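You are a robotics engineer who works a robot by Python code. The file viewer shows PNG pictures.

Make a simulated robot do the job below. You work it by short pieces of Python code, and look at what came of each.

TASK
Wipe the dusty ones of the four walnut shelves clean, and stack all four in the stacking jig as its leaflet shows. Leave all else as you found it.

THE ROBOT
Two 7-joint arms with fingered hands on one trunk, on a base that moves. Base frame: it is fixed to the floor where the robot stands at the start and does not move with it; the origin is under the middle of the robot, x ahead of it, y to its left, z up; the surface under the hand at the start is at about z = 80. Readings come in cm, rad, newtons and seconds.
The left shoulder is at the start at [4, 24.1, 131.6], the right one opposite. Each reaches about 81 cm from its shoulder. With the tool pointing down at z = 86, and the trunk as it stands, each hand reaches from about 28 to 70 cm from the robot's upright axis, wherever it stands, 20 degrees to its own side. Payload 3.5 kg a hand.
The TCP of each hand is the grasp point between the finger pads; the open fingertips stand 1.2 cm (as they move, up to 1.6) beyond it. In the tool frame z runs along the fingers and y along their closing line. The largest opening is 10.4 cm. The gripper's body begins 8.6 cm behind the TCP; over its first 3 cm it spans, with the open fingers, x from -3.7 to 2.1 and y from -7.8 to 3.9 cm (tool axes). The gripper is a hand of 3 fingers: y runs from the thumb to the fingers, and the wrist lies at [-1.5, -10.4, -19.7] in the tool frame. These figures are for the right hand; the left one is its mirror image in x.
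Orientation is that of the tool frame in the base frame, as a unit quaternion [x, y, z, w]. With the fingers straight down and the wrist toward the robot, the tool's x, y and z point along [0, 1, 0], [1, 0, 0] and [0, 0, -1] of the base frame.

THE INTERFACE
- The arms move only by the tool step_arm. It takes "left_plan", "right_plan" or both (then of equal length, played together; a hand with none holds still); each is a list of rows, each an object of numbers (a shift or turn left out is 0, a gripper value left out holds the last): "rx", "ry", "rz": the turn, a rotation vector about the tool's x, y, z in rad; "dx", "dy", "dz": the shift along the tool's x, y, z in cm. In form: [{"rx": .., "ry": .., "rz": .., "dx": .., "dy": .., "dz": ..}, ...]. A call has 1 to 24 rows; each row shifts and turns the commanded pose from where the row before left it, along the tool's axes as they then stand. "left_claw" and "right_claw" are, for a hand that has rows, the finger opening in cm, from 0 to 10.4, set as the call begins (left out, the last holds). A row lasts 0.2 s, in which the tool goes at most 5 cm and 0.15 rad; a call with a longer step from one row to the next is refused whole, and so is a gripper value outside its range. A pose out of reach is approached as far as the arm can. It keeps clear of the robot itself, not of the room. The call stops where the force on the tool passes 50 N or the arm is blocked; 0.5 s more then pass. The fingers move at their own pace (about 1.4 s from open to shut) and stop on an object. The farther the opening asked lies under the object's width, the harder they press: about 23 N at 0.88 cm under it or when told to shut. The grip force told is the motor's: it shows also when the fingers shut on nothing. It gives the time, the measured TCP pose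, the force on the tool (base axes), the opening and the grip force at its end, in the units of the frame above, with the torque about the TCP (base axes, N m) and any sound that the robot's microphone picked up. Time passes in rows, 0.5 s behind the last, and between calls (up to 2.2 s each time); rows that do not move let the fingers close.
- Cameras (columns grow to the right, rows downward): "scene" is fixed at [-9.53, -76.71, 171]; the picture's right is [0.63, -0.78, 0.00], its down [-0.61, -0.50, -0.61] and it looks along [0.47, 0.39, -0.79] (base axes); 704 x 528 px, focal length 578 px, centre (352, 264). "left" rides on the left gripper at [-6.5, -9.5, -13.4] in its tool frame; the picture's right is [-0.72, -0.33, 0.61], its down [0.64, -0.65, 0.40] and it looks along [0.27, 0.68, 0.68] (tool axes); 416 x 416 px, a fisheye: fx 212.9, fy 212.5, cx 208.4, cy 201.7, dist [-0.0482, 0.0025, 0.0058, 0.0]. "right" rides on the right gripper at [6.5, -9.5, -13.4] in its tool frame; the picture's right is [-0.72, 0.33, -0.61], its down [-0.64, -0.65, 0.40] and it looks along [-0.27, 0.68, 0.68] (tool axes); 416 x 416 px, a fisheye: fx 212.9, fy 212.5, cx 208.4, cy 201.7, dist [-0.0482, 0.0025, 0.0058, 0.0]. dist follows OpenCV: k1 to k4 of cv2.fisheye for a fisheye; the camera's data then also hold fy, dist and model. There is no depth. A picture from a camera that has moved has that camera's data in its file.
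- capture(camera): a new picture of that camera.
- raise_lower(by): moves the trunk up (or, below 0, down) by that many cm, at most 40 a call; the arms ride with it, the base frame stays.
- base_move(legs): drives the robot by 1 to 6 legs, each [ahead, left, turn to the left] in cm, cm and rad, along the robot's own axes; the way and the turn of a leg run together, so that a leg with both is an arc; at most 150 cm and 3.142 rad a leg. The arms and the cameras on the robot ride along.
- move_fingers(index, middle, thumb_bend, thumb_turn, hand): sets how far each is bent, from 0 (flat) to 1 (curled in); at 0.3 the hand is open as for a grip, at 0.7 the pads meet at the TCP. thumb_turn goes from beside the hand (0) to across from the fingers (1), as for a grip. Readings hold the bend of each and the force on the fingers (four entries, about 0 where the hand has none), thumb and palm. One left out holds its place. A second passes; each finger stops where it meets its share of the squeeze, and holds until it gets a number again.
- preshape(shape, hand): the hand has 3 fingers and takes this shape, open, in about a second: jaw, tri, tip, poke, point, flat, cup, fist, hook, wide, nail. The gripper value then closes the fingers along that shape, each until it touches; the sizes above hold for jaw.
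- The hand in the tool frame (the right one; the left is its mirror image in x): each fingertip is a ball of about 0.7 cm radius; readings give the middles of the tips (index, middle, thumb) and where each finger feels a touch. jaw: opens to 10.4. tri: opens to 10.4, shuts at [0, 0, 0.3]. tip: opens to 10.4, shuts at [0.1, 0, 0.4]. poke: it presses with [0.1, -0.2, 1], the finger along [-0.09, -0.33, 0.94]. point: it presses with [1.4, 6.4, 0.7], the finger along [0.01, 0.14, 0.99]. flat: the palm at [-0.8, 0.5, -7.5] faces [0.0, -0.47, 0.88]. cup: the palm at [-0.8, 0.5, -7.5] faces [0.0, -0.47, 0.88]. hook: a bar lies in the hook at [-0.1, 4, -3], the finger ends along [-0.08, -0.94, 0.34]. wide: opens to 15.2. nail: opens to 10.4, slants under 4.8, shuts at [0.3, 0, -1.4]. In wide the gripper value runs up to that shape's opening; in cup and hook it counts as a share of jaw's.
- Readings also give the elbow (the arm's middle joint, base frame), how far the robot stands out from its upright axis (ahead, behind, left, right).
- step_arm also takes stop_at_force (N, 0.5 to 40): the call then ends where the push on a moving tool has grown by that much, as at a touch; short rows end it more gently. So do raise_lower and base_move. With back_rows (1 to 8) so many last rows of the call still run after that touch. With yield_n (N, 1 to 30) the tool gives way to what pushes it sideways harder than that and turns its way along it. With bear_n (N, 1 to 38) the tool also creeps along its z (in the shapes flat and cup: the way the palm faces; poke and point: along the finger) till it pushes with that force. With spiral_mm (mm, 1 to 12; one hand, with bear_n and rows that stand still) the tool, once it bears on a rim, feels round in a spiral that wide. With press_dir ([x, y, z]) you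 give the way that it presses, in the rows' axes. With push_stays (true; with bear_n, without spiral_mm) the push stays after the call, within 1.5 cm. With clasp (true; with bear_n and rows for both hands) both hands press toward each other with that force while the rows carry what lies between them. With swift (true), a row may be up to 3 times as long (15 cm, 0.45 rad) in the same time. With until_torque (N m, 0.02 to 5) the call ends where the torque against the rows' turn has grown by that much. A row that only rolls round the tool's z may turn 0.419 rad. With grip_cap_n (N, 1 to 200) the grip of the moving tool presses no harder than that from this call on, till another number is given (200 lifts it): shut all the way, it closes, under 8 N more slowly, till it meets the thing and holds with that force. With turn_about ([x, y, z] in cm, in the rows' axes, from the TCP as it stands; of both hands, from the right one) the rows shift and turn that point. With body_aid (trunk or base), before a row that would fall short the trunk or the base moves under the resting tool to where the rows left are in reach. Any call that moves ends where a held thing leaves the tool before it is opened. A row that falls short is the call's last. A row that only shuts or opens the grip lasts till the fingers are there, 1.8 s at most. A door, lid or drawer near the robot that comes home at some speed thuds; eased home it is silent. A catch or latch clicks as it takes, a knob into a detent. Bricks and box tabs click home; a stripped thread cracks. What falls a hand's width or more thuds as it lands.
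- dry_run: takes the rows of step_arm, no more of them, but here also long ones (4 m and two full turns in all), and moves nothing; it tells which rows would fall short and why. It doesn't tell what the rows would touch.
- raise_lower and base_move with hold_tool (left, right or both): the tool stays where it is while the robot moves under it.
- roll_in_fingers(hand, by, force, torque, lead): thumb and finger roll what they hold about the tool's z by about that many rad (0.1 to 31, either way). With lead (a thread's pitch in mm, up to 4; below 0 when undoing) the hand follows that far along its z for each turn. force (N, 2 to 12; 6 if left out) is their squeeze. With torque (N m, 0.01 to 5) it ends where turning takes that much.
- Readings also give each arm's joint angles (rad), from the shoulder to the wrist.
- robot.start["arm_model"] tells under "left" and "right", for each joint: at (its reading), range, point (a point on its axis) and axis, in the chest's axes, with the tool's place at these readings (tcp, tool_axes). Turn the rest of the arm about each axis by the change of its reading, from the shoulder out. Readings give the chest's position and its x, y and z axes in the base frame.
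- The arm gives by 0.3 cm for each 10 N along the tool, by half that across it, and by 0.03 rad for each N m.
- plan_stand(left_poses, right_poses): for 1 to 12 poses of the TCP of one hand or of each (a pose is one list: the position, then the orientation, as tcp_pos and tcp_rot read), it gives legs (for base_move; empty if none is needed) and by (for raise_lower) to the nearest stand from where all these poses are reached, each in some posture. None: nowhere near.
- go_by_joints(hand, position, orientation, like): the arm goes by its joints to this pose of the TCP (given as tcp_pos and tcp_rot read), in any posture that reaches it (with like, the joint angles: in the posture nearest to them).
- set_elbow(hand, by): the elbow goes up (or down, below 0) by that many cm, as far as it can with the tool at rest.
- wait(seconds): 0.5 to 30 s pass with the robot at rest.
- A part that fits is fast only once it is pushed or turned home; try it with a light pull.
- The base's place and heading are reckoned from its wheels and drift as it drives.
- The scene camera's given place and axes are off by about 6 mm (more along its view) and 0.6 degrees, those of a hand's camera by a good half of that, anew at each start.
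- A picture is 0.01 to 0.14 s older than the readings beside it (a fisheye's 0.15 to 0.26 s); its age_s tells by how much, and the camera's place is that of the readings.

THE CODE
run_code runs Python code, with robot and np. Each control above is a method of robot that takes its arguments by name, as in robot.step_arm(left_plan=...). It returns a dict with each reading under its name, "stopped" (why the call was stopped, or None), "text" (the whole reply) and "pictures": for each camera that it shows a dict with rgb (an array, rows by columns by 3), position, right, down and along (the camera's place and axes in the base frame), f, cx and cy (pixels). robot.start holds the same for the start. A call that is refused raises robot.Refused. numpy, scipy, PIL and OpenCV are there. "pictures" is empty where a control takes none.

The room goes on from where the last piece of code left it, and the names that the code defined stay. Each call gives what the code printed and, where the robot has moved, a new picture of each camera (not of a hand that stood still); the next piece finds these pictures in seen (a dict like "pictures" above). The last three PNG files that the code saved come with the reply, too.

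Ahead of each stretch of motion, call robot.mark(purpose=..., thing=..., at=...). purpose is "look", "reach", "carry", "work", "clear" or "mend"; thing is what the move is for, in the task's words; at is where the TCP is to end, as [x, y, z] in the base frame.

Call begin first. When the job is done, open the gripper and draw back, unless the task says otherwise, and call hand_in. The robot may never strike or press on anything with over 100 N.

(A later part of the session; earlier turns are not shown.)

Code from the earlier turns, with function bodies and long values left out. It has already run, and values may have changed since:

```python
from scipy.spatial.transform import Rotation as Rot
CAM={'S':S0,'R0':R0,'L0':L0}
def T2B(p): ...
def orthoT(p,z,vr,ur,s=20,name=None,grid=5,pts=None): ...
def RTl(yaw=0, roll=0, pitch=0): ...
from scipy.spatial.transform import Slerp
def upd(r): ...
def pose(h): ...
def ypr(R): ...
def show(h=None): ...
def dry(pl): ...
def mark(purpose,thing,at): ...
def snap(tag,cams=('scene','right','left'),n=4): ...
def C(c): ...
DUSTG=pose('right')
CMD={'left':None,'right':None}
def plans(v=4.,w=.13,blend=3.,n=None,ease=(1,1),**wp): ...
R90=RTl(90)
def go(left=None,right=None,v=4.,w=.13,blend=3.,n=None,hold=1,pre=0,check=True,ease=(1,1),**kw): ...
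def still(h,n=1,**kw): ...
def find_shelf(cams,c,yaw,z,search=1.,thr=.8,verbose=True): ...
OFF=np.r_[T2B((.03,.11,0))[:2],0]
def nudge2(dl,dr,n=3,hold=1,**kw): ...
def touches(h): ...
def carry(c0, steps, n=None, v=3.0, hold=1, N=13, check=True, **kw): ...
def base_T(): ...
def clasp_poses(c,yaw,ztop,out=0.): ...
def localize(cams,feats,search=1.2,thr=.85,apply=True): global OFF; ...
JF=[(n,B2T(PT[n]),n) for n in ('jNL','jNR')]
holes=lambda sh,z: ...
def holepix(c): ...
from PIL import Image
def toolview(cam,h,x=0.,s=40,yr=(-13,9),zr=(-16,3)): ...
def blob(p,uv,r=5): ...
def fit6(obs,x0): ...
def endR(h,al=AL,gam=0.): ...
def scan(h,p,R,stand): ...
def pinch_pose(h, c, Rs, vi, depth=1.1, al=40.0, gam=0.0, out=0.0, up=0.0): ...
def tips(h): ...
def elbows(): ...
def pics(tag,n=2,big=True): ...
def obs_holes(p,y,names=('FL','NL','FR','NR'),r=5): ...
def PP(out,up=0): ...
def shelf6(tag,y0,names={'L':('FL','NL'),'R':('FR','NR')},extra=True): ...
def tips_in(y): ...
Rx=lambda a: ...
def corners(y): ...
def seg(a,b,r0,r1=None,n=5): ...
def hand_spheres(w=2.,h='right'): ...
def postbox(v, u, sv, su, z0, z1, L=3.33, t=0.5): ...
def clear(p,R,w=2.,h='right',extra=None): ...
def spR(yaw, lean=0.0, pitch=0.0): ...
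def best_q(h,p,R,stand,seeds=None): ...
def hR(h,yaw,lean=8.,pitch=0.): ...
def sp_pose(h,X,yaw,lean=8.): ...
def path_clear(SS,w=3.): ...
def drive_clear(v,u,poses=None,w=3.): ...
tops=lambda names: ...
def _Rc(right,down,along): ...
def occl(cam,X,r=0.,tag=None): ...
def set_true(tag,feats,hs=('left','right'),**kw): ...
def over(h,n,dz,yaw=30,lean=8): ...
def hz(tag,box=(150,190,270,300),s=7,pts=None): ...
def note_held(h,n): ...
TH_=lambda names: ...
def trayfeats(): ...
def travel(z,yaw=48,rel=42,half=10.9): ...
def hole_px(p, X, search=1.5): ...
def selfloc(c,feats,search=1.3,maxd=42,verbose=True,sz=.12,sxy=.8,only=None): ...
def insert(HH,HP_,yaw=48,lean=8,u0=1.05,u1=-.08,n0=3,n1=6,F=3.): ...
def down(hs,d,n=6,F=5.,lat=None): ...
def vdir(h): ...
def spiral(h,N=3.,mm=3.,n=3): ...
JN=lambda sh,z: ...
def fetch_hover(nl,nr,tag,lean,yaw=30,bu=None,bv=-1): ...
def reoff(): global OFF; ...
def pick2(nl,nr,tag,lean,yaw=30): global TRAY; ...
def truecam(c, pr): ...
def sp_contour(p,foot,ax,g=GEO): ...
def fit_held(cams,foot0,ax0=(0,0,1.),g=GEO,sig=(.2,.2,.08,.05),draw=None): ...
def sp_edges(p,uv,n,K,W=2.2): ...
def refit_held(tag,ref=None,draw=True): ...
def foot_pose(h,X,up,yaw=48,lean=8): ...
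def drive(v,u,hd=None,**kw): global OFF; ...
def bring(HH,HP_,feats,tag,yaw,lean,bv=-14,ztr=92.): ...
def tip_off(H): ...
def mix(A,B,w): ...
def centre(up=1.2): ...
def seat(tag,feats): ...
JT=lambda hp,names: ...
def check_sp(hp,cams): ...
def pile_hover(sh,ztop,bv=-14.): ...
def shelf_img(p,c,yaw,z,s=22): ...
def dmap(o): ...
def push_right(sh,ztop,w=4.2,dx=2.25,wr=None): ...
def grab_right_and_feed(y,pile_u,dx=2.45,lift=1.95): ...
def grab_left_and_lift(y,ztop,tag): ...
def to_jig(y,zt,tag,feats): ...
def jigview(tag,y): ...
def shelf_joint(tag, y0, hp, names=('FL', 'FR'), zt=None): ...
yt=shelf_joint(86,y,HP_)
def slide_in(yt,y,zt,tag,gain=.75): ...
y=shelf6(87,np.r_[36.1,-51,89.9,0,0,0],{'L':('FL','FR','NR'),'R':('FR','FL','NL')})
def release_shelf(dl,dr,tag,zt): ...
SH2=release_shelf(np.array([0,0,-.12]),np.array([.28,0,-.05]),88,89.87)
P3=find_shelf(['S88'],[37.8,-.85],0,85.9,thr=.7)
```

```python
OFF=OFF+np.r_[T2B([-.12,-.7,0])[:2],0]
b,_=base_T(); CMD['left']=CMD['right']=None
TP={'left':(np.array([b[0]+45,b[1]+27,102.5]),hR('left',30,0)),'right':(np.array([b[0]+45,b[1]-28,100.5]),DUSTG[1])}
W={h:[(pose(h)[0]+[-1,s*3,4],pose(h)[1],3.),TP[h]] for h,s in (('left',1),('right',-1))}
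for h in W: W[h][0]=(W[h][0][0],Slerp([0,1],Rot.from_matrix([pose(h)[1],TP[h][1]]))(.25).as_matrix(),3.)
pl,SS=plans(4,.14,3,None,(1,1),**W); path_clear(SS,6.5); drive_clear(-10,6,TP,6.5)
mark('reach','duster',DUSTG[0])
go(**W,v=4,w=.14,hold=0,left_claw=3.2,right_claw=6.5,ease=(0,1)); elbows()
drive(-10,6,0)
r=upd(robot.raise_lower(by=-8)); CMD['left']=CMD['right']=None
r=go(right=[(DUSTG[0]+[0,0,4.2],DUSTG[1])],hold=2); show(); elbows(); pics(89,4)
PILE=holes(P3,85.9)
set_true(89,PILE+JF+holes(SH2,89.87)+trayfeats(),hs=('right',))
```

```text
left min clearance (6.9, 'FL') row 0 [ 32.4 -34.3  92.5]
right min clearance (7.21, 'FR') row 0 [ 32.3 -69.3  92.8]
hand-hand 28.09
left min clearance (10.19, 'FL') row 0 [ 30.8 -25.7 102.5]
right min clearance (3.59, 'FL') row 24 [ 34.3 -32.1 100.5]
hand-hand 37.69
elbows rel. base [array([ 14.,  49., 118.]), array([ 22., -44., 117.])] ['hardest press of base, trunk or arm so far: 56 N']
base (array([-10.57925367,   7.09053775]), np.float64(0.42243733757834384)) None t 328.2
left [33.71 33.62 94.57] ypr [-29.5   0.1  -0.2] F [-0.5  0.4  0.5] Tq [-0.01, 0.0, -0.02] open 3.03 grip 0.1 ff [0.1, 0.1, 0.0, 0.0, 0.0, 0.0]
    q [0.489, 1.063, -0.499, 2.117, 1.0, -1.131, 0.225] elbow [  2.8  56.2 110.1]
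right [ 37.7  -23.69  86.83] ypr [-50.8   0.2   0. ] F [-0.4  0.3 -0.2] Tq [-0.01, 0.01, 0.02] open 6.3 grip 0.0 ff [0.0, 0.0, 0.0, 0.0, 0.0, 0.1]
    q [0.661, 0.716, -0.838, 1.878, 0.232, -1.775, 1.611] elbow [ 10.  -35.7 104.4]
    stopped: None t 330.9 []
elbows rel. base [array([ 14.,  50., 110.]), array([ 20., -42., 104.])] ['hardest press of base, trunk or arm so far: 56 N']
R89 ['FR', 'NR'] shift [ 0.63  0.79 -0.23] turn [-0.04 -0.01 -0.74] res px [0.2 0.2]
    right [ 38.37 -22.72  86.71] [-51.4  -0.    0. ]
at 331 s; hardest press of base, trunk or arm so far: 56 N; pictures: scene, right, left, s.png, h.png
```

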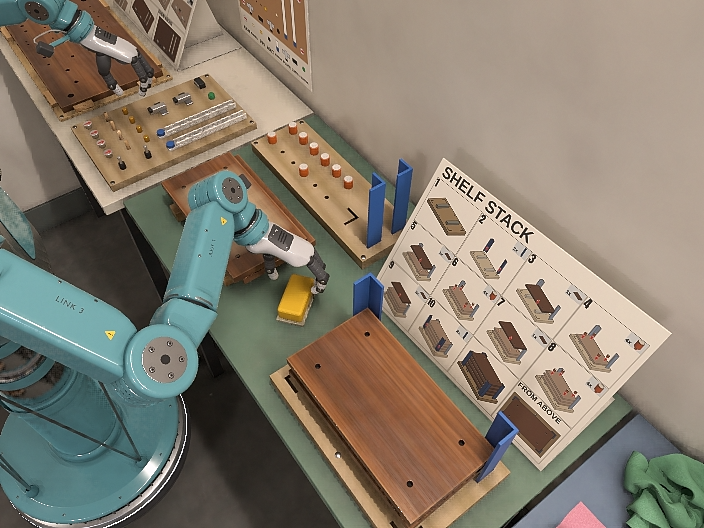

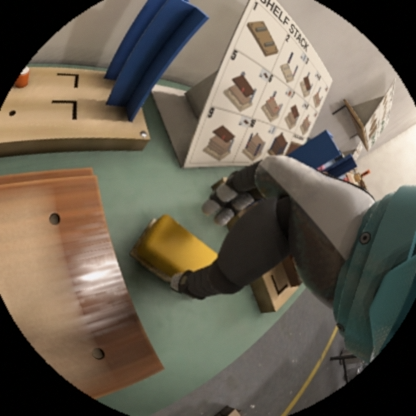

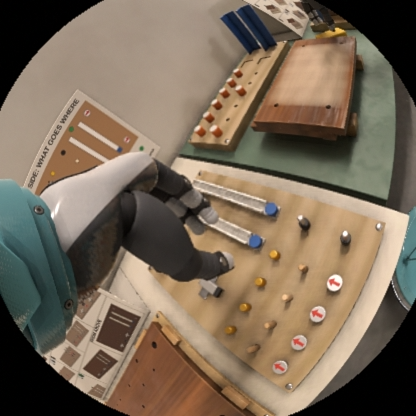

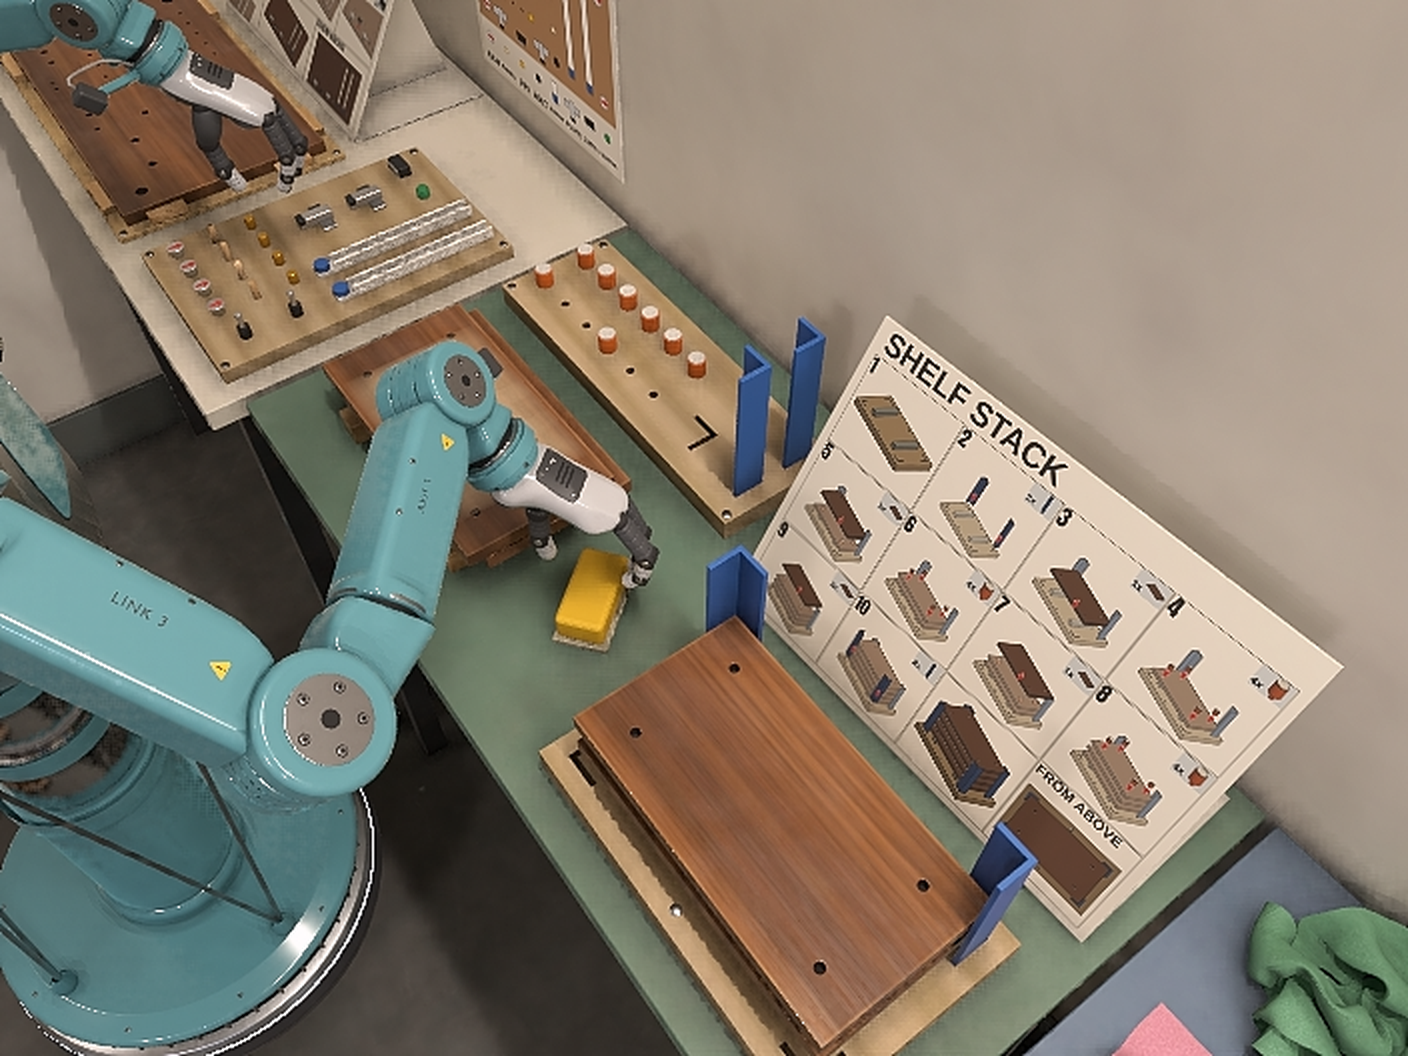

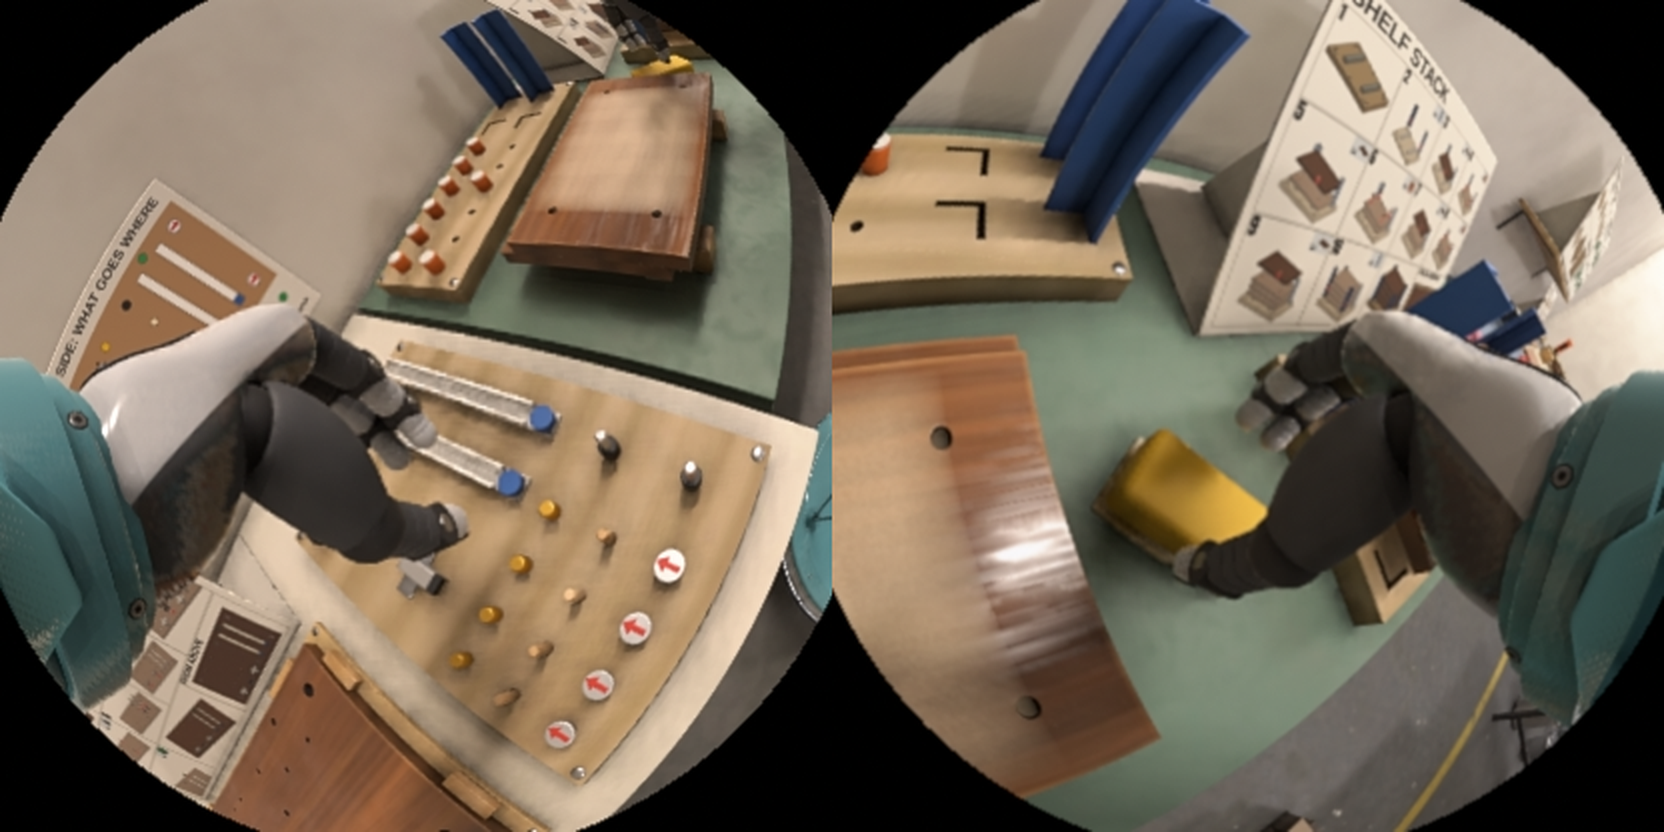

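```python
localize(['R89','L89'],PILE+[f for f in trayfeats()],search=1.6,thr=.75)
set_true(89,PILE+trayfeats(),hs=('right',)); print(pose('right')[0].round(2))
DG=(np.array([37.95,-23.6,82.65]),RTl(-50.5))
mark('reach','duster',DG[0])
r=go(right=[(DG[0]+[0,0,2.4],DG[1],.8),DG],n=5,hold=0,check=False)
r=still('right',2,right_claw=0,grip_cap_n=200); show('right')
zw=85.9+2.55; v0=P3[0]-8
W=[(DG[0]+[0,0,6.6],RTl(-45),1.5),(np.array([36,-18.5,zw+1.3]),RTl(25),2.),(np.array([v0+4.2,-12.6,zw+.5]),R90,.5),(np.array([v0+4.2,-12.6,zw]),R90)]
CMD['right']=None
pl,SS=plans(4,.145,3,None,(1,1),right=W); print(len(pl['right_plan']),dry(pl)[:60]); path_clear(SS,4.)
mark('carry','duster',W[-1][0])
r=go(right=W,w=.145,hold=1); show('right'); elbows(); pics(90,2)
```

```text
R89 FR [-0.68 -0.73] 0.93
   L89 FL [-0.73 -0.82] 0.93
   L89 NL [-0.76 -0.81] 0.91
   L89 N0 [-0.88 -0.57] 1
   L89 hN1 [-0.78 -0.58] 0.92
shift [0.77 0.7 ] turn -0.43 res 0.11
R89 ['FR', 'NR'] shift [ 0.08  0.04 -0.23] turn [-0.04 -0.   -0.34] res px [0.1 0.1]
    right [ 38.36 -22.72  86.71] [-51.4  -0.    0. ]
[ 38.24 -22.94  86.83]
right [ 37.9  -23.78  82.85] ypr [-50.4   0.   -0. ] F [-0.6 -0.2  0.3] Tq [0.02, 0.0, 0.04] open 3.2 grip 22.8 ff [12.0, 5.8, 0.0, 0.1, 17.8, 0.1]
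    q [0.607, 0.731, -0.876, 1.81, 0.199, -1.649, 1.642] elbow [  8.8 -35.4 104. ]
    stopped: None t 334.3 ['right_touch: [[0.66, 1.73, 0.38], [-1.03, 1.8, 0.41], [0.0, -1.98, 0.27]]']
20 every row is in reach
right fingertips at the last pose, as 
right min clearance (7.61, 'FL') row 0 [ 37.9 -23.7  84.4]
right [ 34.04 -12.7   88.84] ypr [90.2  0.   0.1] F [ 0.4 -2.3  5.3] Tq [0.03, 0.02, 0.0] open 3.12 grip 23.1 ff [12.1, 5.5, 0.1, 0.0, 20.0, 0.1]
    q [0.942, 0.887, -1.063, 1.667, 1.672, -1.147, -1.031] elbow [ 11.9 -38.2 110.9]
    stopped: None t 338.7 ['right_touch: [[0.63, 1.72, 0.34], [-1.08, 1.72, 0.28], [0.05, -1.94, 0.23]]']
elbows rel. base [array([ 14.,  50., 110.]), array([ 22., -45., 111.])] ['hardest press of base, trunk or arm so far: 56 N']
at 339 s; hardest press of base, trunk or arm so far: 56 N; pictures: scene, right, s.png, h.png
```

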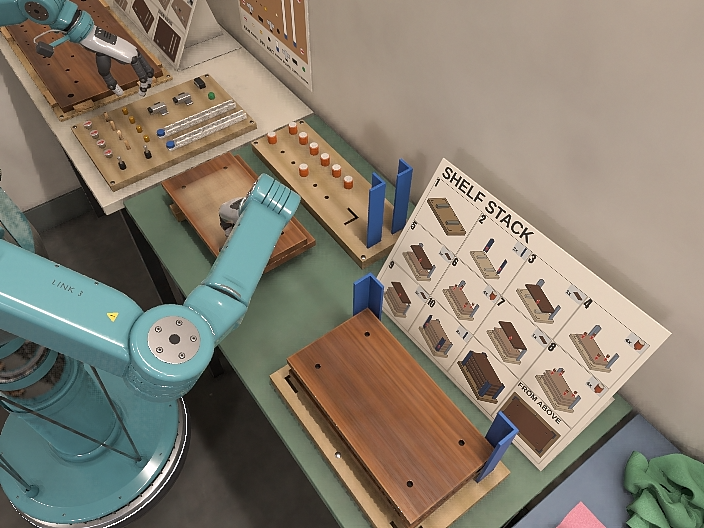

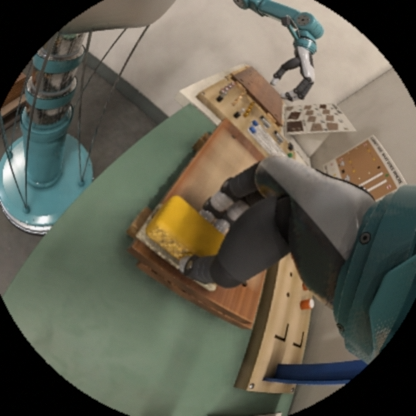

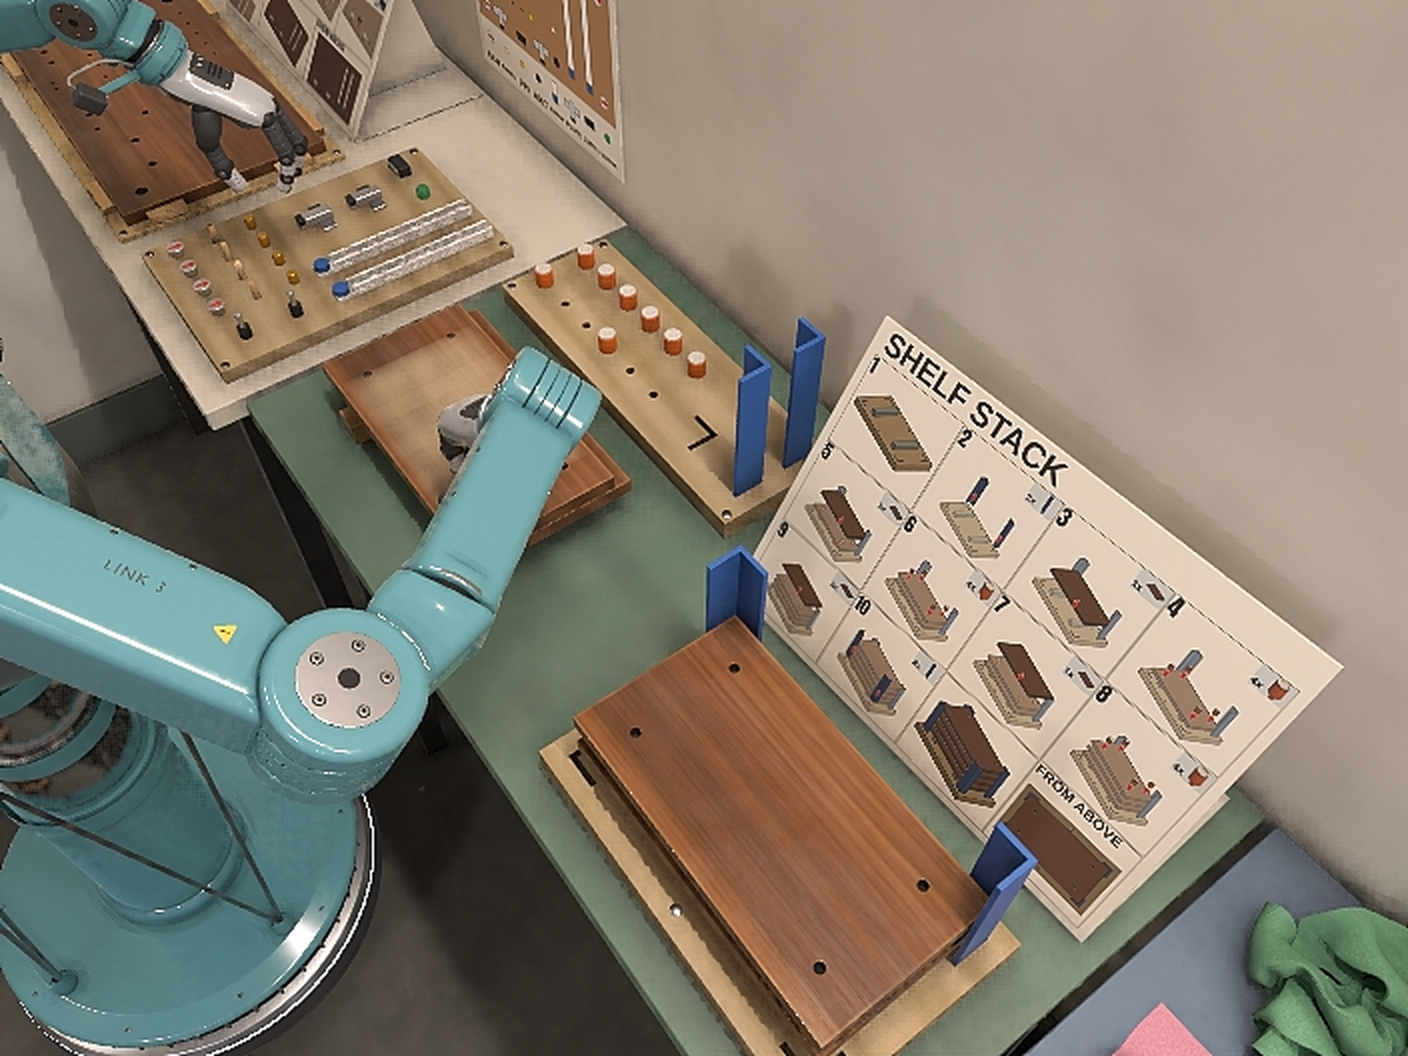

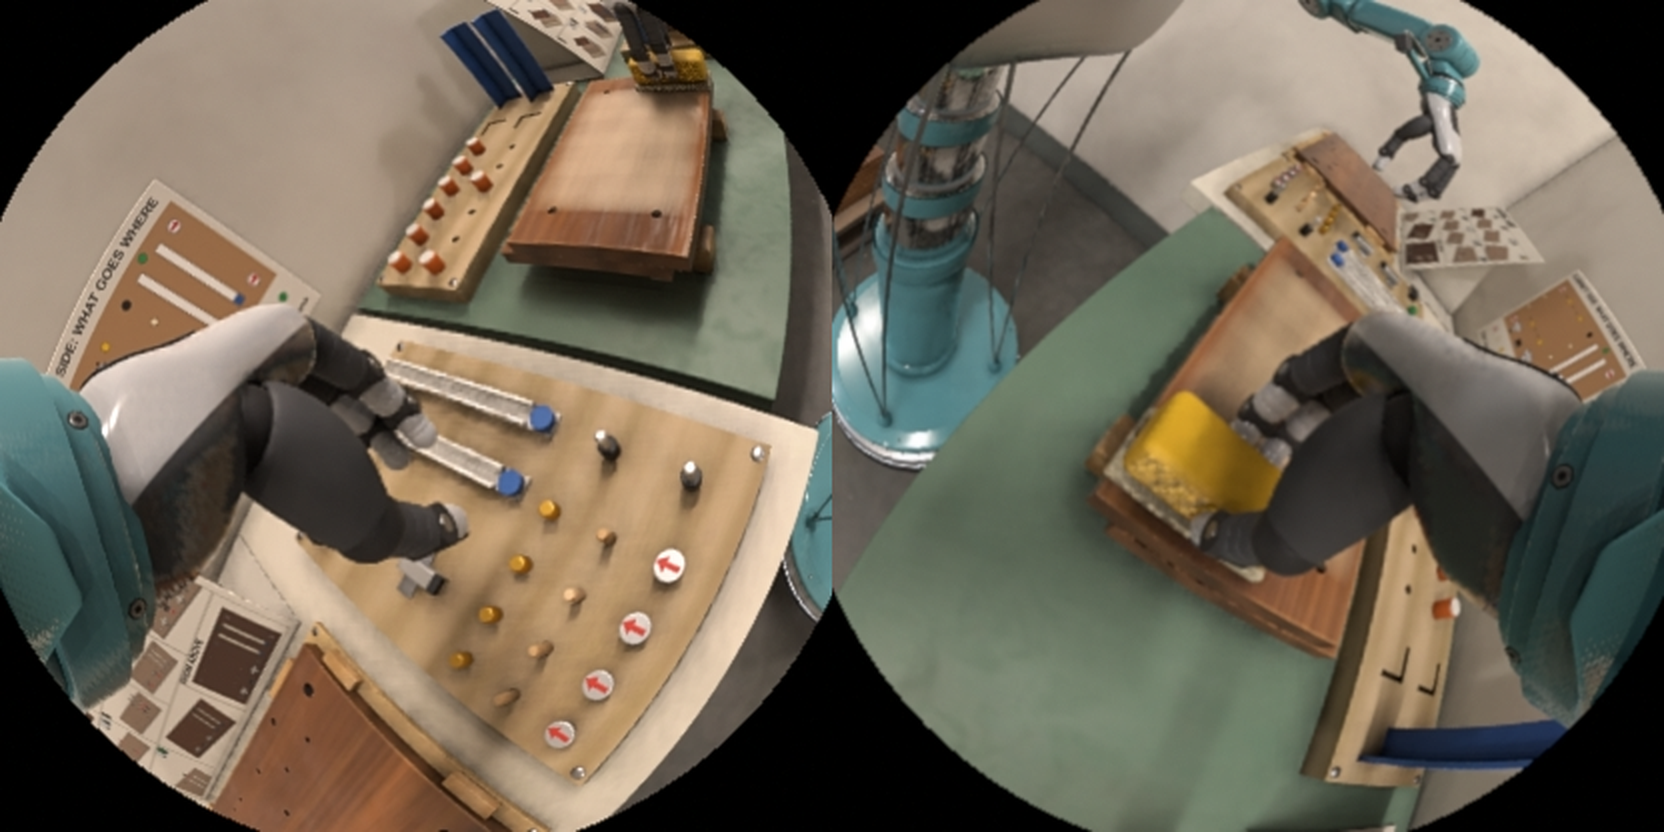

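```python
def lap2(v0,N=8,uR=-12.7,uL=11.4,v=3.2):
    z=pose('right')[0][2]; CMD['right']=None; a,b=v0+4.2,v0+11.7
    W=[((b,uR,z),R90,1.2),((b,uL,z),R90,1.2),((a,uL,z),R90,1.2),((a,uR,z),R90,1.2)]
    return go(right=W,v=v,bear_n=N,hold=0)
mark('work','dusty shelf 3',pose('right')[0])
r=lap2(v0); show('right'); elbows(); snap(91,n=6)
sh=find_shelf(['S91','L91'],P3[:2],P3[2],85.9,search=1.8,thr=.7); sh=P3 if sh is None else sh
Image.fromarray(np.vstack([np.hstack([o,dmap(o)]) for o in [shelf_img(C(k),sh,sh[2],85.9) for k in ('S91','L91','R91')]])).save('a.png')
```

```text
right [ 33.94 -12.15  88.74] ypr [90.1 -0.4  0.4] F [-0.5  3.   6.9] Tq [0.04, -0.01, 0.01] open 3.19 grip 23.5 ff [14.7, 7.2, 0.0, 0.1, 18.3, 0.0]
    q [0.89, 0.867, -0.995, 1.674, 1.637, -1.171, -1.028] elbow [ 12.1 -38.  110.1]
    stopped: None t 343.5 ['right_touch: [[0.6, 1.87, 0.32], [-1.0, 1.85, 0.44], [0.02, -1.8, 0.18]]']
elbows rel. base [array([ 14.,  50., 110.]), array([ 22., -45., 110.])] ['hardest press of base, trunk or arm so far: 56 N']
   S91 FL [41.33  8.87] 0.62
   S91 NL [33.07  9.24] 0.54
   S91 FR [ 43.96 -11.6 ] 0.53
   S91 NR [ 32.08 -12.2 ] 0.48
   L91 FL [43.1   8.94] 0.61
   L91 NL [32.3   8.77] 0.62
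   L91 FR [ 42.46 -10.58] 0.61
   L91 NR [ 31.99 -11.73] 0.69
at 344 s; hardest press of base, trunk or arm so far: 56 N; pictures: scene, right, a.png
```

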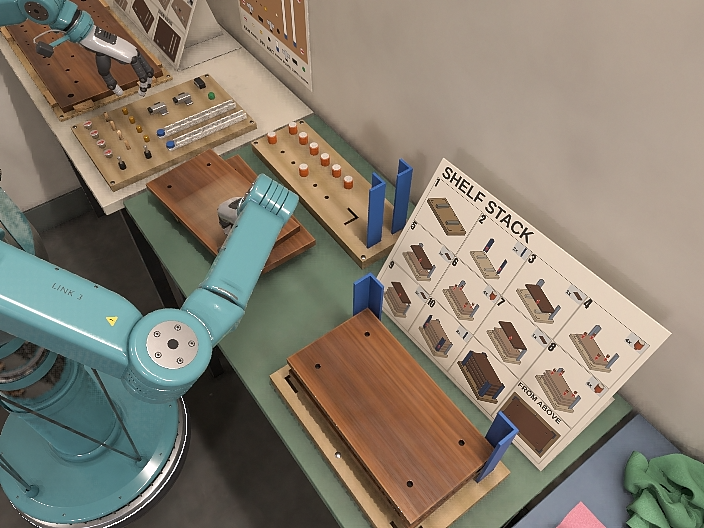

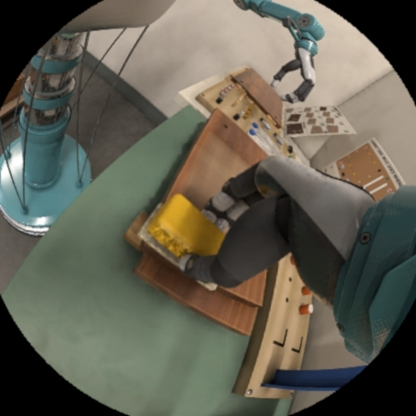

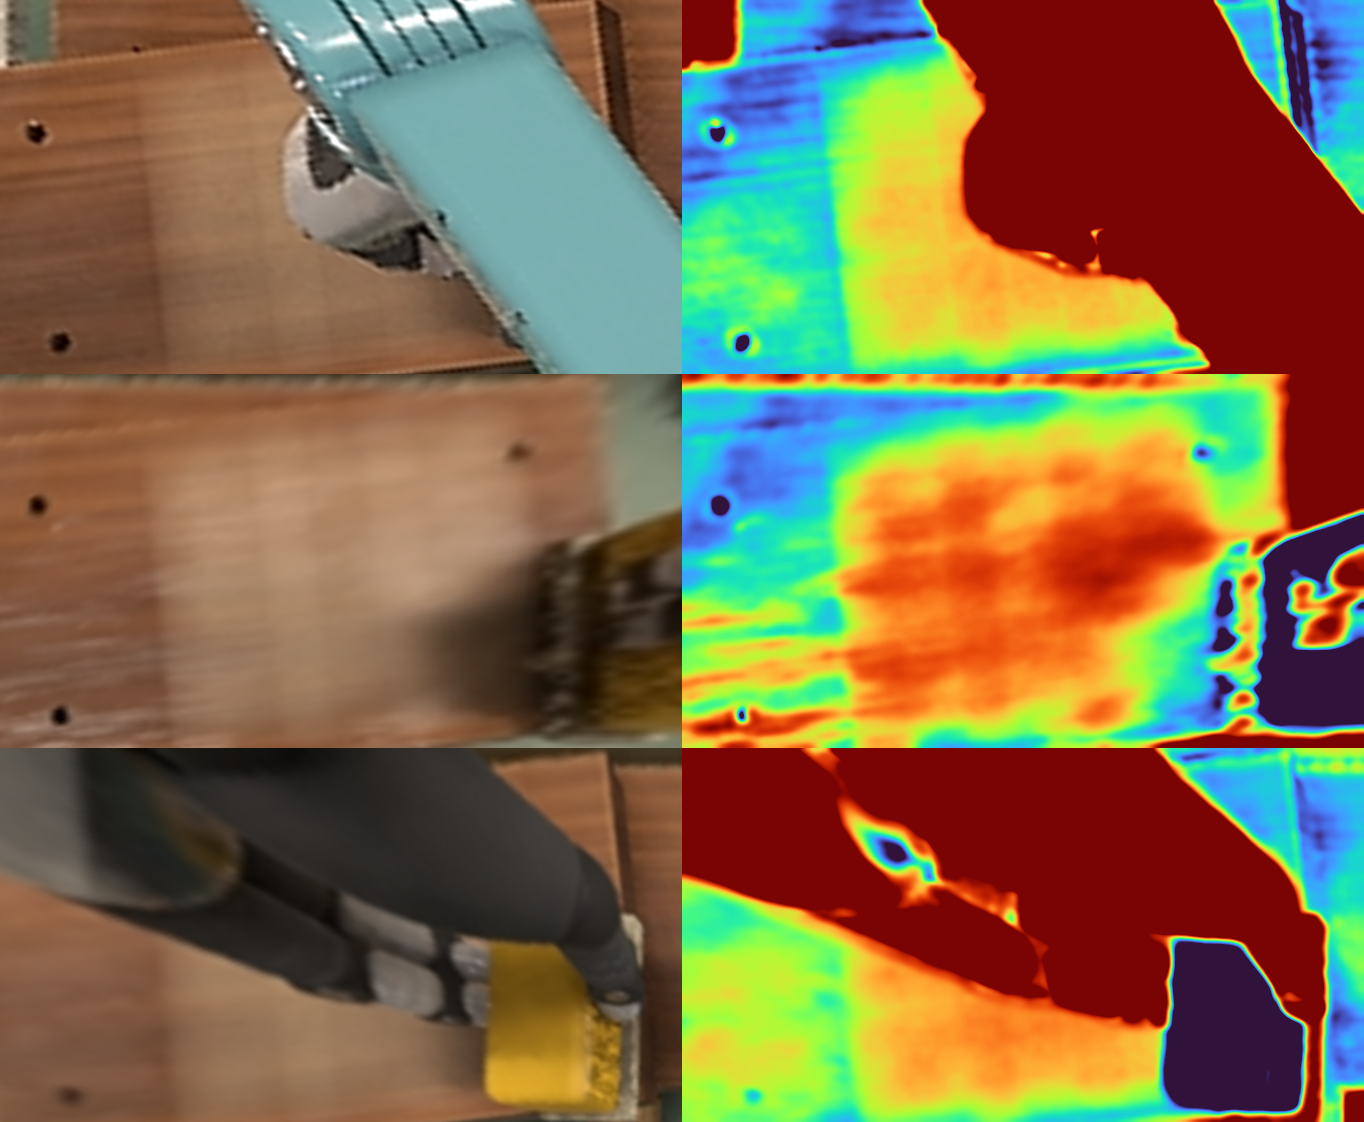

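```python
P3b=find_shelf(['S91','L91'],[36.5,1.9],6.5,85.9,search=1.2,thr=.7)
ims=[]
for k,c,yaw,z in (('S39',(34.3,-.8),0,89.1),('S40',(35.7,0),3.7,89.1),('S91',P3b,P3b[2],85.9),('L91',P3b,P3b[2],85.9)):
    o=shelf_img(C(k),c,yaw,z,s=18); ims.append(np.hstack([o,dmap(o)]))
Image.fromarray(np.vstack(ims)).save('a.png')
orthoT(C('S91'),84.3,(24,52),(-22,22),s=26,grid=2,name='b.png')
```

```text
S91 FL [40.25 13.26] 0.94
   S91 NL [30.75 12.15] 0.97
   S91 FR [42.22 -8.56] 0.36
   S91 NR [31.86 -8.8 ] 0.48
   L91 FL [40.36 13.18] 0.97
   L91 NL [30.8  12.16] 0.96
   L91 FR [42.77 -8.72] 0.9
   L91 NR [32.22 -9.73] 0.65
shelf [36.77  1.74  6.37] res 0.07
at 344 s; hardest press of base, trunk or arm so far: 56 N; pictures: a.png, b.png
```

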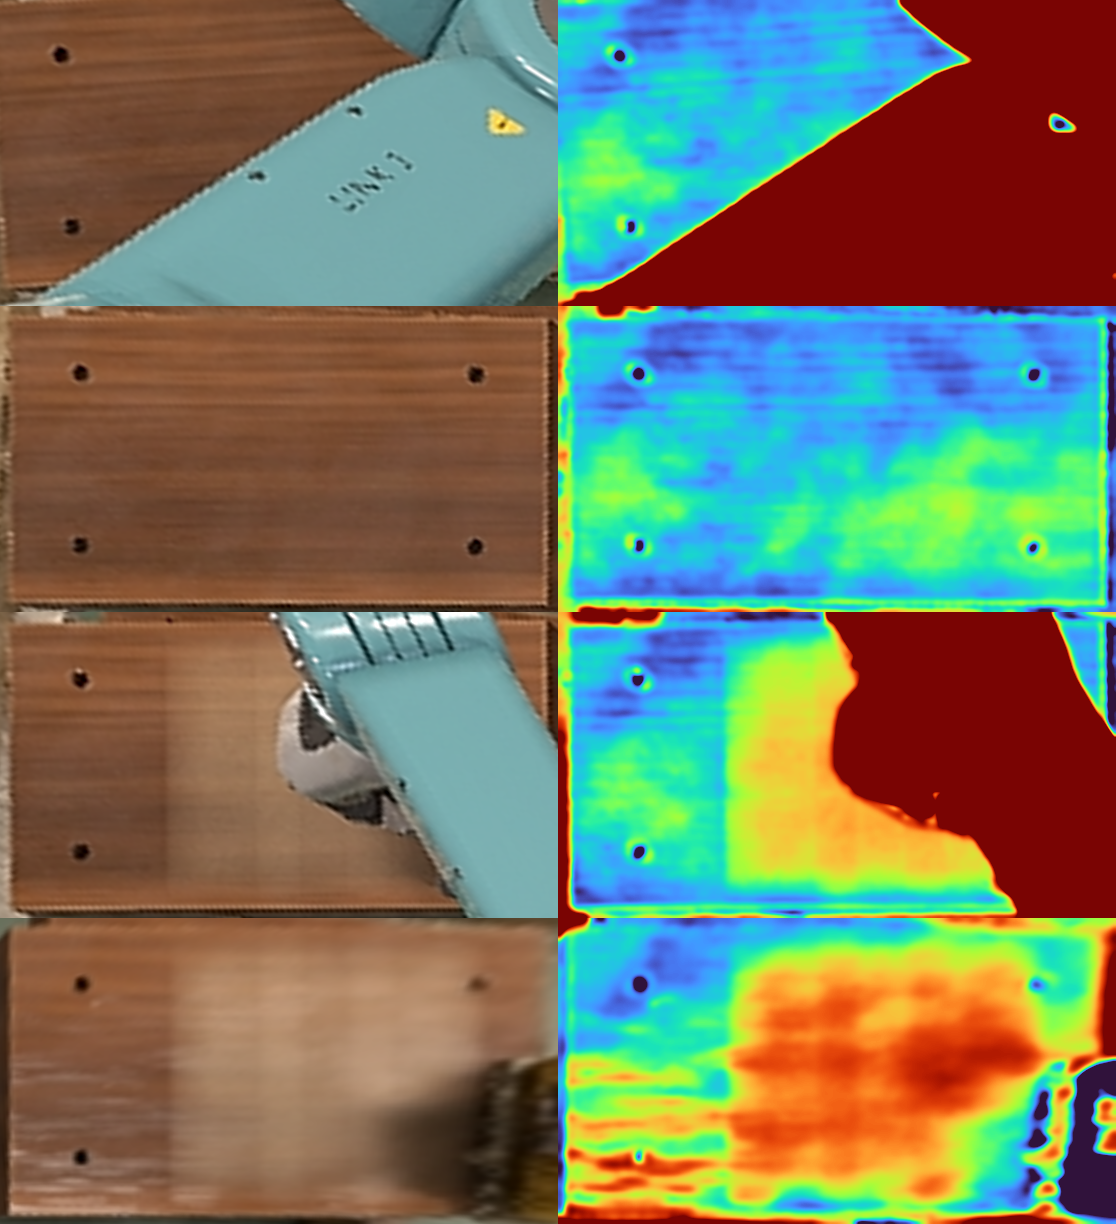

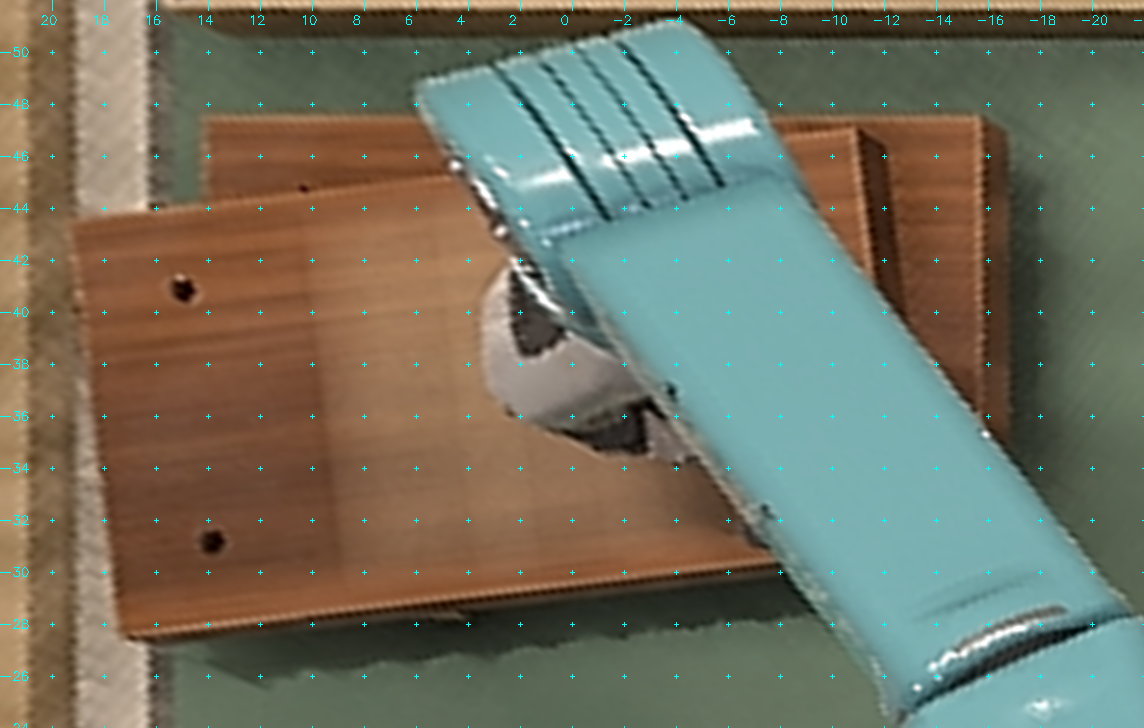

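```python
import inspect
pics(92,n=3); show(); print(base_T()); elbows()
print(P3b)
ims=[]
for k in ['S92','L92','R92']:
    o=shelf_img(CAM[k],P3b[:2],P3b[2],85.9); ims.append(np.hstack([np.clip(o,0,255).astype(np.uint8),dmap(o)]))
Image.fromarray(np.vstack(ims)).save('d.png')
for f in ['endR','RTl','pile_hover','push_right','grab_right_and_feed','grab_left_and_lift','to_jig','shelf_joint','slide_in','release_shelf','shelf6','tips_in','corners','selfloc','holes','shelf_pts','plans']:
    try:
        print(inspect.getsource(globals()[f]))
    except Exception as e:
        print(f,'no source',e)
```

```text
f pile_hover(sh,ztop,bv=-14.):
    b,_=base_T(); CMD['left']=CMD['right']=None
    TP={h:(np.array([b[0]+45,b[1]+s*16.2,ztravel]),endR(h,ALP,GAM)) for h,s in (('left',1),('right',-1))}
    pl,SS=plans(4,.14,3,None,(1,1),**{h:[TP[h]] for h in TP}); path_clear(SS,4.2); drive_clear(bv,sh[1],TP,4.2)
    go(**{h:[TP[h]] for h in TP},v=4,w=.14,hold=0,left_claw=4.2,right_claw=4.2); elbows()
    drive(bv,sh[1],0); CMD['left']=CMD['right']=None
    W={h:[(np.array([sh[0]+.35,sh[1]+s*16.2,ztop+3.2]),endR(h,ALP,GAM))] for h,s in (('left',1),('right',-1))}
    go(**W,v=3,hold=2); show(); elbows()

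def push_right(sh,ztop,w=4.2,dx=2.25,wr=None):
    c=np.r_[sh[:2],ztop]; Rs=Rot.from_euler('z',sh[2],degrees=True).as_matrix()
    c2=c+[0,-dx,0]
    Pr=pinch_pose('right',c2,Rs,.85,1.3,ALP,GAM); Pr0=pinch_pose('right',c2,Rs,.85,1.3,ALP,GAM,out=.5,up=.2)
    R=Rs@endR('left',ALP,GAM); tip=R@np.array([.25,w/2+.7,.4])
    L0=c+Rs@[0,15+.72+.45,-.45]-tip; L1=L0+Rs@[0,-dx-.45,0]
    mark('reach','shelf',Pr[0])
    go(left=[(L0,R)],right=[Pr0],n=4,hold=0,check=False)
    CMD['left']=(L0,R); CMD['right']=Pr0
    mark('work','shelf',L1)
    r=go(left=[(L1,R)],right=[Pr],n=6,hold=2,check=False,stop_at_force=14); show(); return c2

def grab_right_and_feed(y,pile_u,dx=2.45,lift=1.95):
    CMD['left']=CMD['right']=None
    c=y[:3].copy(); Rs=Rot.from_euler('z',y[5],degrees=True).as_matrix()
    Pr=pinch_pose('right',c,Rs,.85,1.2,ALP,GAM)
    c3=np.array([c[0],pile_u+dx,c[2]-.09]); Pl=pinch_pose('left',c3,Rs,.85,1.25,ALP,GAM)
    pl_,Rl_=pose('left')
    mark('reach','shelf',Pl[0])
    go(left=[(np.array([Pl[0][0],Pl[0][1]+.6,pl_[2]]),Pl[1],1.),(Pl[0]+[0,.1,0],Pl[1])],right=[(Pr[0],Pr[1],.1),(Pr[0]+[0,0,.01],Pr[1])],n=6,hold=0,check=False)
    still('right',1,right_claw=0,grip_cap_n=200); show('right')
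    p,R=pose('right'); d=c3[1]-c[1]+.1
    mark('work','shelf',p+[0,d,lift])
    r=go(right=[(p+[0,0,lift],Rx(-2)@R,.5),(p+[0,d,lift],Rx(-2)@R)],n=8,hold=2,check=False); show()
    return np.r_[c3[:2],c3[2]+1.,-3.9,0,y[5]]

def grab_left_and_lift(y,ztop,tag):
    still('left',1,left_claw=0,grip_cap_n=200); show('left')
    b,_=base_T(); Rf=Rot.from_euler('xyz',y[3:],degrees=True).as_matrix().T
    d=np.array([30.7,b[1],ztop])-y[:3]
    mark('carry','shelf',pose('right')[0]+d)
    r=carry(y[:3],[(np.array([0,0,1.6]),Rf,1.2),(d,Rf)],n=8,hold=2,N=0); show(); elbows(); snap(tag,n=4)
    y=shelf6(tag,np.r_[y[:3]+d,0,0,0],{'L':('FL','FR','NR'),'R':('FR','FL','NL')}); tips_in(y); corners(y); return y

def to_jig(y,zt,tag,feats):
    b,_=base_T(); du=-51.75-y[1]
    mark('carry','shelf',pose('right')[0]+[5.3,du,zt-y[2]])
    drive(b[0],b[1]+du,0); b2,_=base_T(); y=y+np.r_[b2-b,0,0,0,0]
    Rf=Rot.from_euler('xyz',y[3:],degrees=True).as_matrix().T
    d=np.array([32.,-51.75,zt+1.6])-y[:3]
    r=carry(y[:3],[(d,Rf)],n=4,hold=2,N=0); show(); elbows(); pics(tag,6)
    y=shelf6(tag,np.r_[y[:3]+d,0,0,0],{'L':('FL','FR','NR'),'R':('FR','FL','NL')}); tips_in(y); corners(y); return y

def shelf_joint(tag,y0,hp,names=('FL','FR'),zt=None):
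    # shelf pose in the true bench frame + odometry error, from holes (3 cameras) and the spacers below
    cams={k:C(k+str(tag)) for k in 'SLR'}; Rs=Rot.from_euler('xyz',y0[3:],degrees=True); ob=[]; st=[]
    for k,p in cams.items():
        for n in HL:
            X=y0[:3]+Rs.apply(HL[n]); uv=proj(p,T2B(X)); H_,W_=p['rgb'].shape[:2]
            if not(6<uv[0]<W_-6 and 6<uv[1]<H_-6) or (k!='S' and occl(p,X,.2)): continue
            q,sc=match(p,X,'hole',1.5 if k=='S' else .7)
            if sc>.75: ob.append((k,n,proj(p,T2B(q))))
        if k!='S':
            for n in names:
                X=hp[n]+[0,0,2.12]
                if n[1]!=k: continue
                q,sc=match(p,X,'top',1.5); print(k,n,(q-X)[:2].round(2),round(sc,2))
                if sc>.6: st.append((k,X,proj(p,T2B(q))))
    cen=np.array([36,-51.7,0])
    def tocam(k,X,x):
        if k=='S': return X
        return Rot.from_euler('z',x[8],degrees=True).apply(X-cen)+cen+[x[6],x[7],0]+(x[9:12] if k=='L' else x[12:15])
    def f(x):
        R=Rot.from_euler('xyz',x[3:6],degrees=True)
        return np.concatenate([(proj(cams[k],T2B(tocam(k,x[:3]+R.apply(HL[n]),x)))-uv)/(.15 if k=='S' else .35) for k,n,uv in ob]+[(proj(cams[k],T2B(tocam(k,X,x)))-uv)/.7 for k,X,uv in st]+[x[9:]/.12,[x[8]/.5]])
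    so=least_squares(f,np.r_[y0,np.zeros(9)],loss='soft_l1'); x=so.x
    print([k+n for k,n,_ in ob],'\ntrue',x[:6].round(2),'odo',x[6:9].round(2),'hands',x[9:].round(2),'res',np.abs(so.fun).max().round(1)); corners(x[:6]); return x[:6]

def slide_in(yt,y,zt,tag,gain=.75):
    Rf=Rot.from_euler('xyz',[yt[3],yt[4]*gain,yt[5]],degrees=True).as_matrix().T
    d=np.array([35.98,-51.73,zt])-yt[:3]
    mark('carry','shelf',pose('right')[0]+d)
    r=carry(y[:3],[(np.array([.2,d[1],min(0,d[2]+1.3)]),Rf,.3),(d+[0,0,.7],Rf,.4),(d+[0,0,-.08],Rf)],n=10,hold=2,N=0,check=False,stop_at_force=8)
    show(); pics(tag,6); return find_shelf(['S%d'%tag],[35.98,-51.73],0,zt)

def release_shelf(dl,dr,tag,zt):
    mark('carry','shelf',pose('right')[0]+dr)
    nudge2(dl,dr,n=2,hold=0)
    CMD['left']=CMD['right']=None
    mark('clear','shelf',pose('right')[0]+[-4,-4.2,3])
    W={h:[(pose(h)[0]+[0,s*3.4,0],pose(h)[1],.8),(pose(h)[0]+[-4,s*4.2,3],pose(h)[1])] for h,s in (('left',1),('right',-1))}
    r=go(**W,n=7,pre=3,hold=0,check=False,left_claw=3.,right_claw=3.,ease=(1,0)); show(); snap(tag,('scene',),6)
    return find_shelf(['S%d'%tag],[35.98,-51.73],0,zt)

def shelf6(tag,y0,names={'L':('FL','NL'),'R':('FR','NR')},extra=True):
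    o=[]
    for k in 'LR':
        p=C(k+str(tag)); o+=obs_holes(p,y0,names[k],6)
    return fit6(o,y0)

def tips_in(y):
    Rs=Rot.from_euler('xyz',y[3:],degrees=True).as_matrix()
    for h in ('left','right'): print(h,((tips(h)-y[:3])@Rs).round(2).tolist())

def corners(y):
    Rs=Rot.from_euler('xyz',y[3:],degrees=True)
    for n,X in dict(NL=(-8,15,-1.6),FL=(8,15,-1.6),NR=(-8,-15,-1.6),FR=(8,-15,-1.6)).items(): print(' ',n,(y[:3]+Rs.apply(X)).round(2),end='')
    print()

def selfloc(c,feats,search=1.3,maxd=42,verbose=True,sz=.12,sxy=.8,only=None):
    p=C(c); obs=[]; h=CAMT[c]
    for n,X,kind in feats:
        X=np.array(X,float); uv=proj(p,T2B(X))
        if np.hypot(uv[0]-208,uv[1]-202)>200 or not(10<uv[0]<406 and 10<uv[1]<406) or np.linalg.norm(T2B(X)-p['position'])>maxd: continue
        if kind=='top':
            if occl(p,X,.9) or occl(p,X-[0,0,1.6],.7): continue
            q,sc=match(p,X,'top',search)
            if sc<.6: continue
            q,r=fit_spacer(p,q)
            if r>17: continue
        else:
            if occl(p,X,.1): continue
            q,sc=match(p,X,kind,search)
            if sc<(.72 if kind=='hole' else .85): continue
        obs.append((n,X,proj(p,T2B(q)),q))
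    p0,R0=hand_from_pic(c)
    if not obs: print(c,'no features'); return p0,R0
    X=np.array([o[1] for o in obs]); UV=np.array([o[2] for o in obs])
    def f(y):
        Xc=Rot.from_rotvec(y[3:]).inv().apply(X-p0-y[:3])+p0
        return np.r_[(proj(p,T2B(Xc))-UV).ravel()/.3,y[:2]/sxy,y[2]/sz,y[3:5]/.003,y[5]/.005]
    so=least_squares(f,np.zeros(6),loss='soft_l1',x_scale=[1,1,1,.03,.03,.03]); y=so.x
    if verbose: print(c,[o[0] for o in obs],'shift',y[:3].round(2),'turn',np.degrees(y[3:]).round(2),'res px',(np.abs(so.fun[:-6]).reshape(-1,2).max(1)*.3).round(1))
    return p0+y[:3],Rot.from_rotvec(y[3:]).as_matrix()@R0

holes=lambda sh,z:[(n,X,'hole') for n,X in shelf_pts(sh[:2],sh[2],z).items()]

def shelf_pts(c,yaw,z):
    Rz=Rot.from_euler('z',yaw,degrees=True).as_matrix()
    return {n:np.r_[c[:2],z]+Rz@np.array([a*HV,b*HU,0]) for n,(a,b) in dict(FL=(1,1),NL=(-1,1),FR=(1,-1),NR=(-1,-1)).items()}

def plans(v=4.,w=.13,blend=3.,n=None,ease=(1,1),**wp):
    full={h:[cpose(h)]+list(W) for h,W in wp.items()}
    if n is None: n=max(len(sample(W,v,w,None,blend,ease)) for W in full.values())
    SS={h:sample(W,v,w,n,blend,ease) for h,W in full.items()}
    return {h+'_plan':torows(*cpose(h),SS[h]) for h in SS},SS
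at 344 s; hardest press of base, trunk or arm so far: 56 N; pictures: s.png, h.png, d.png
```

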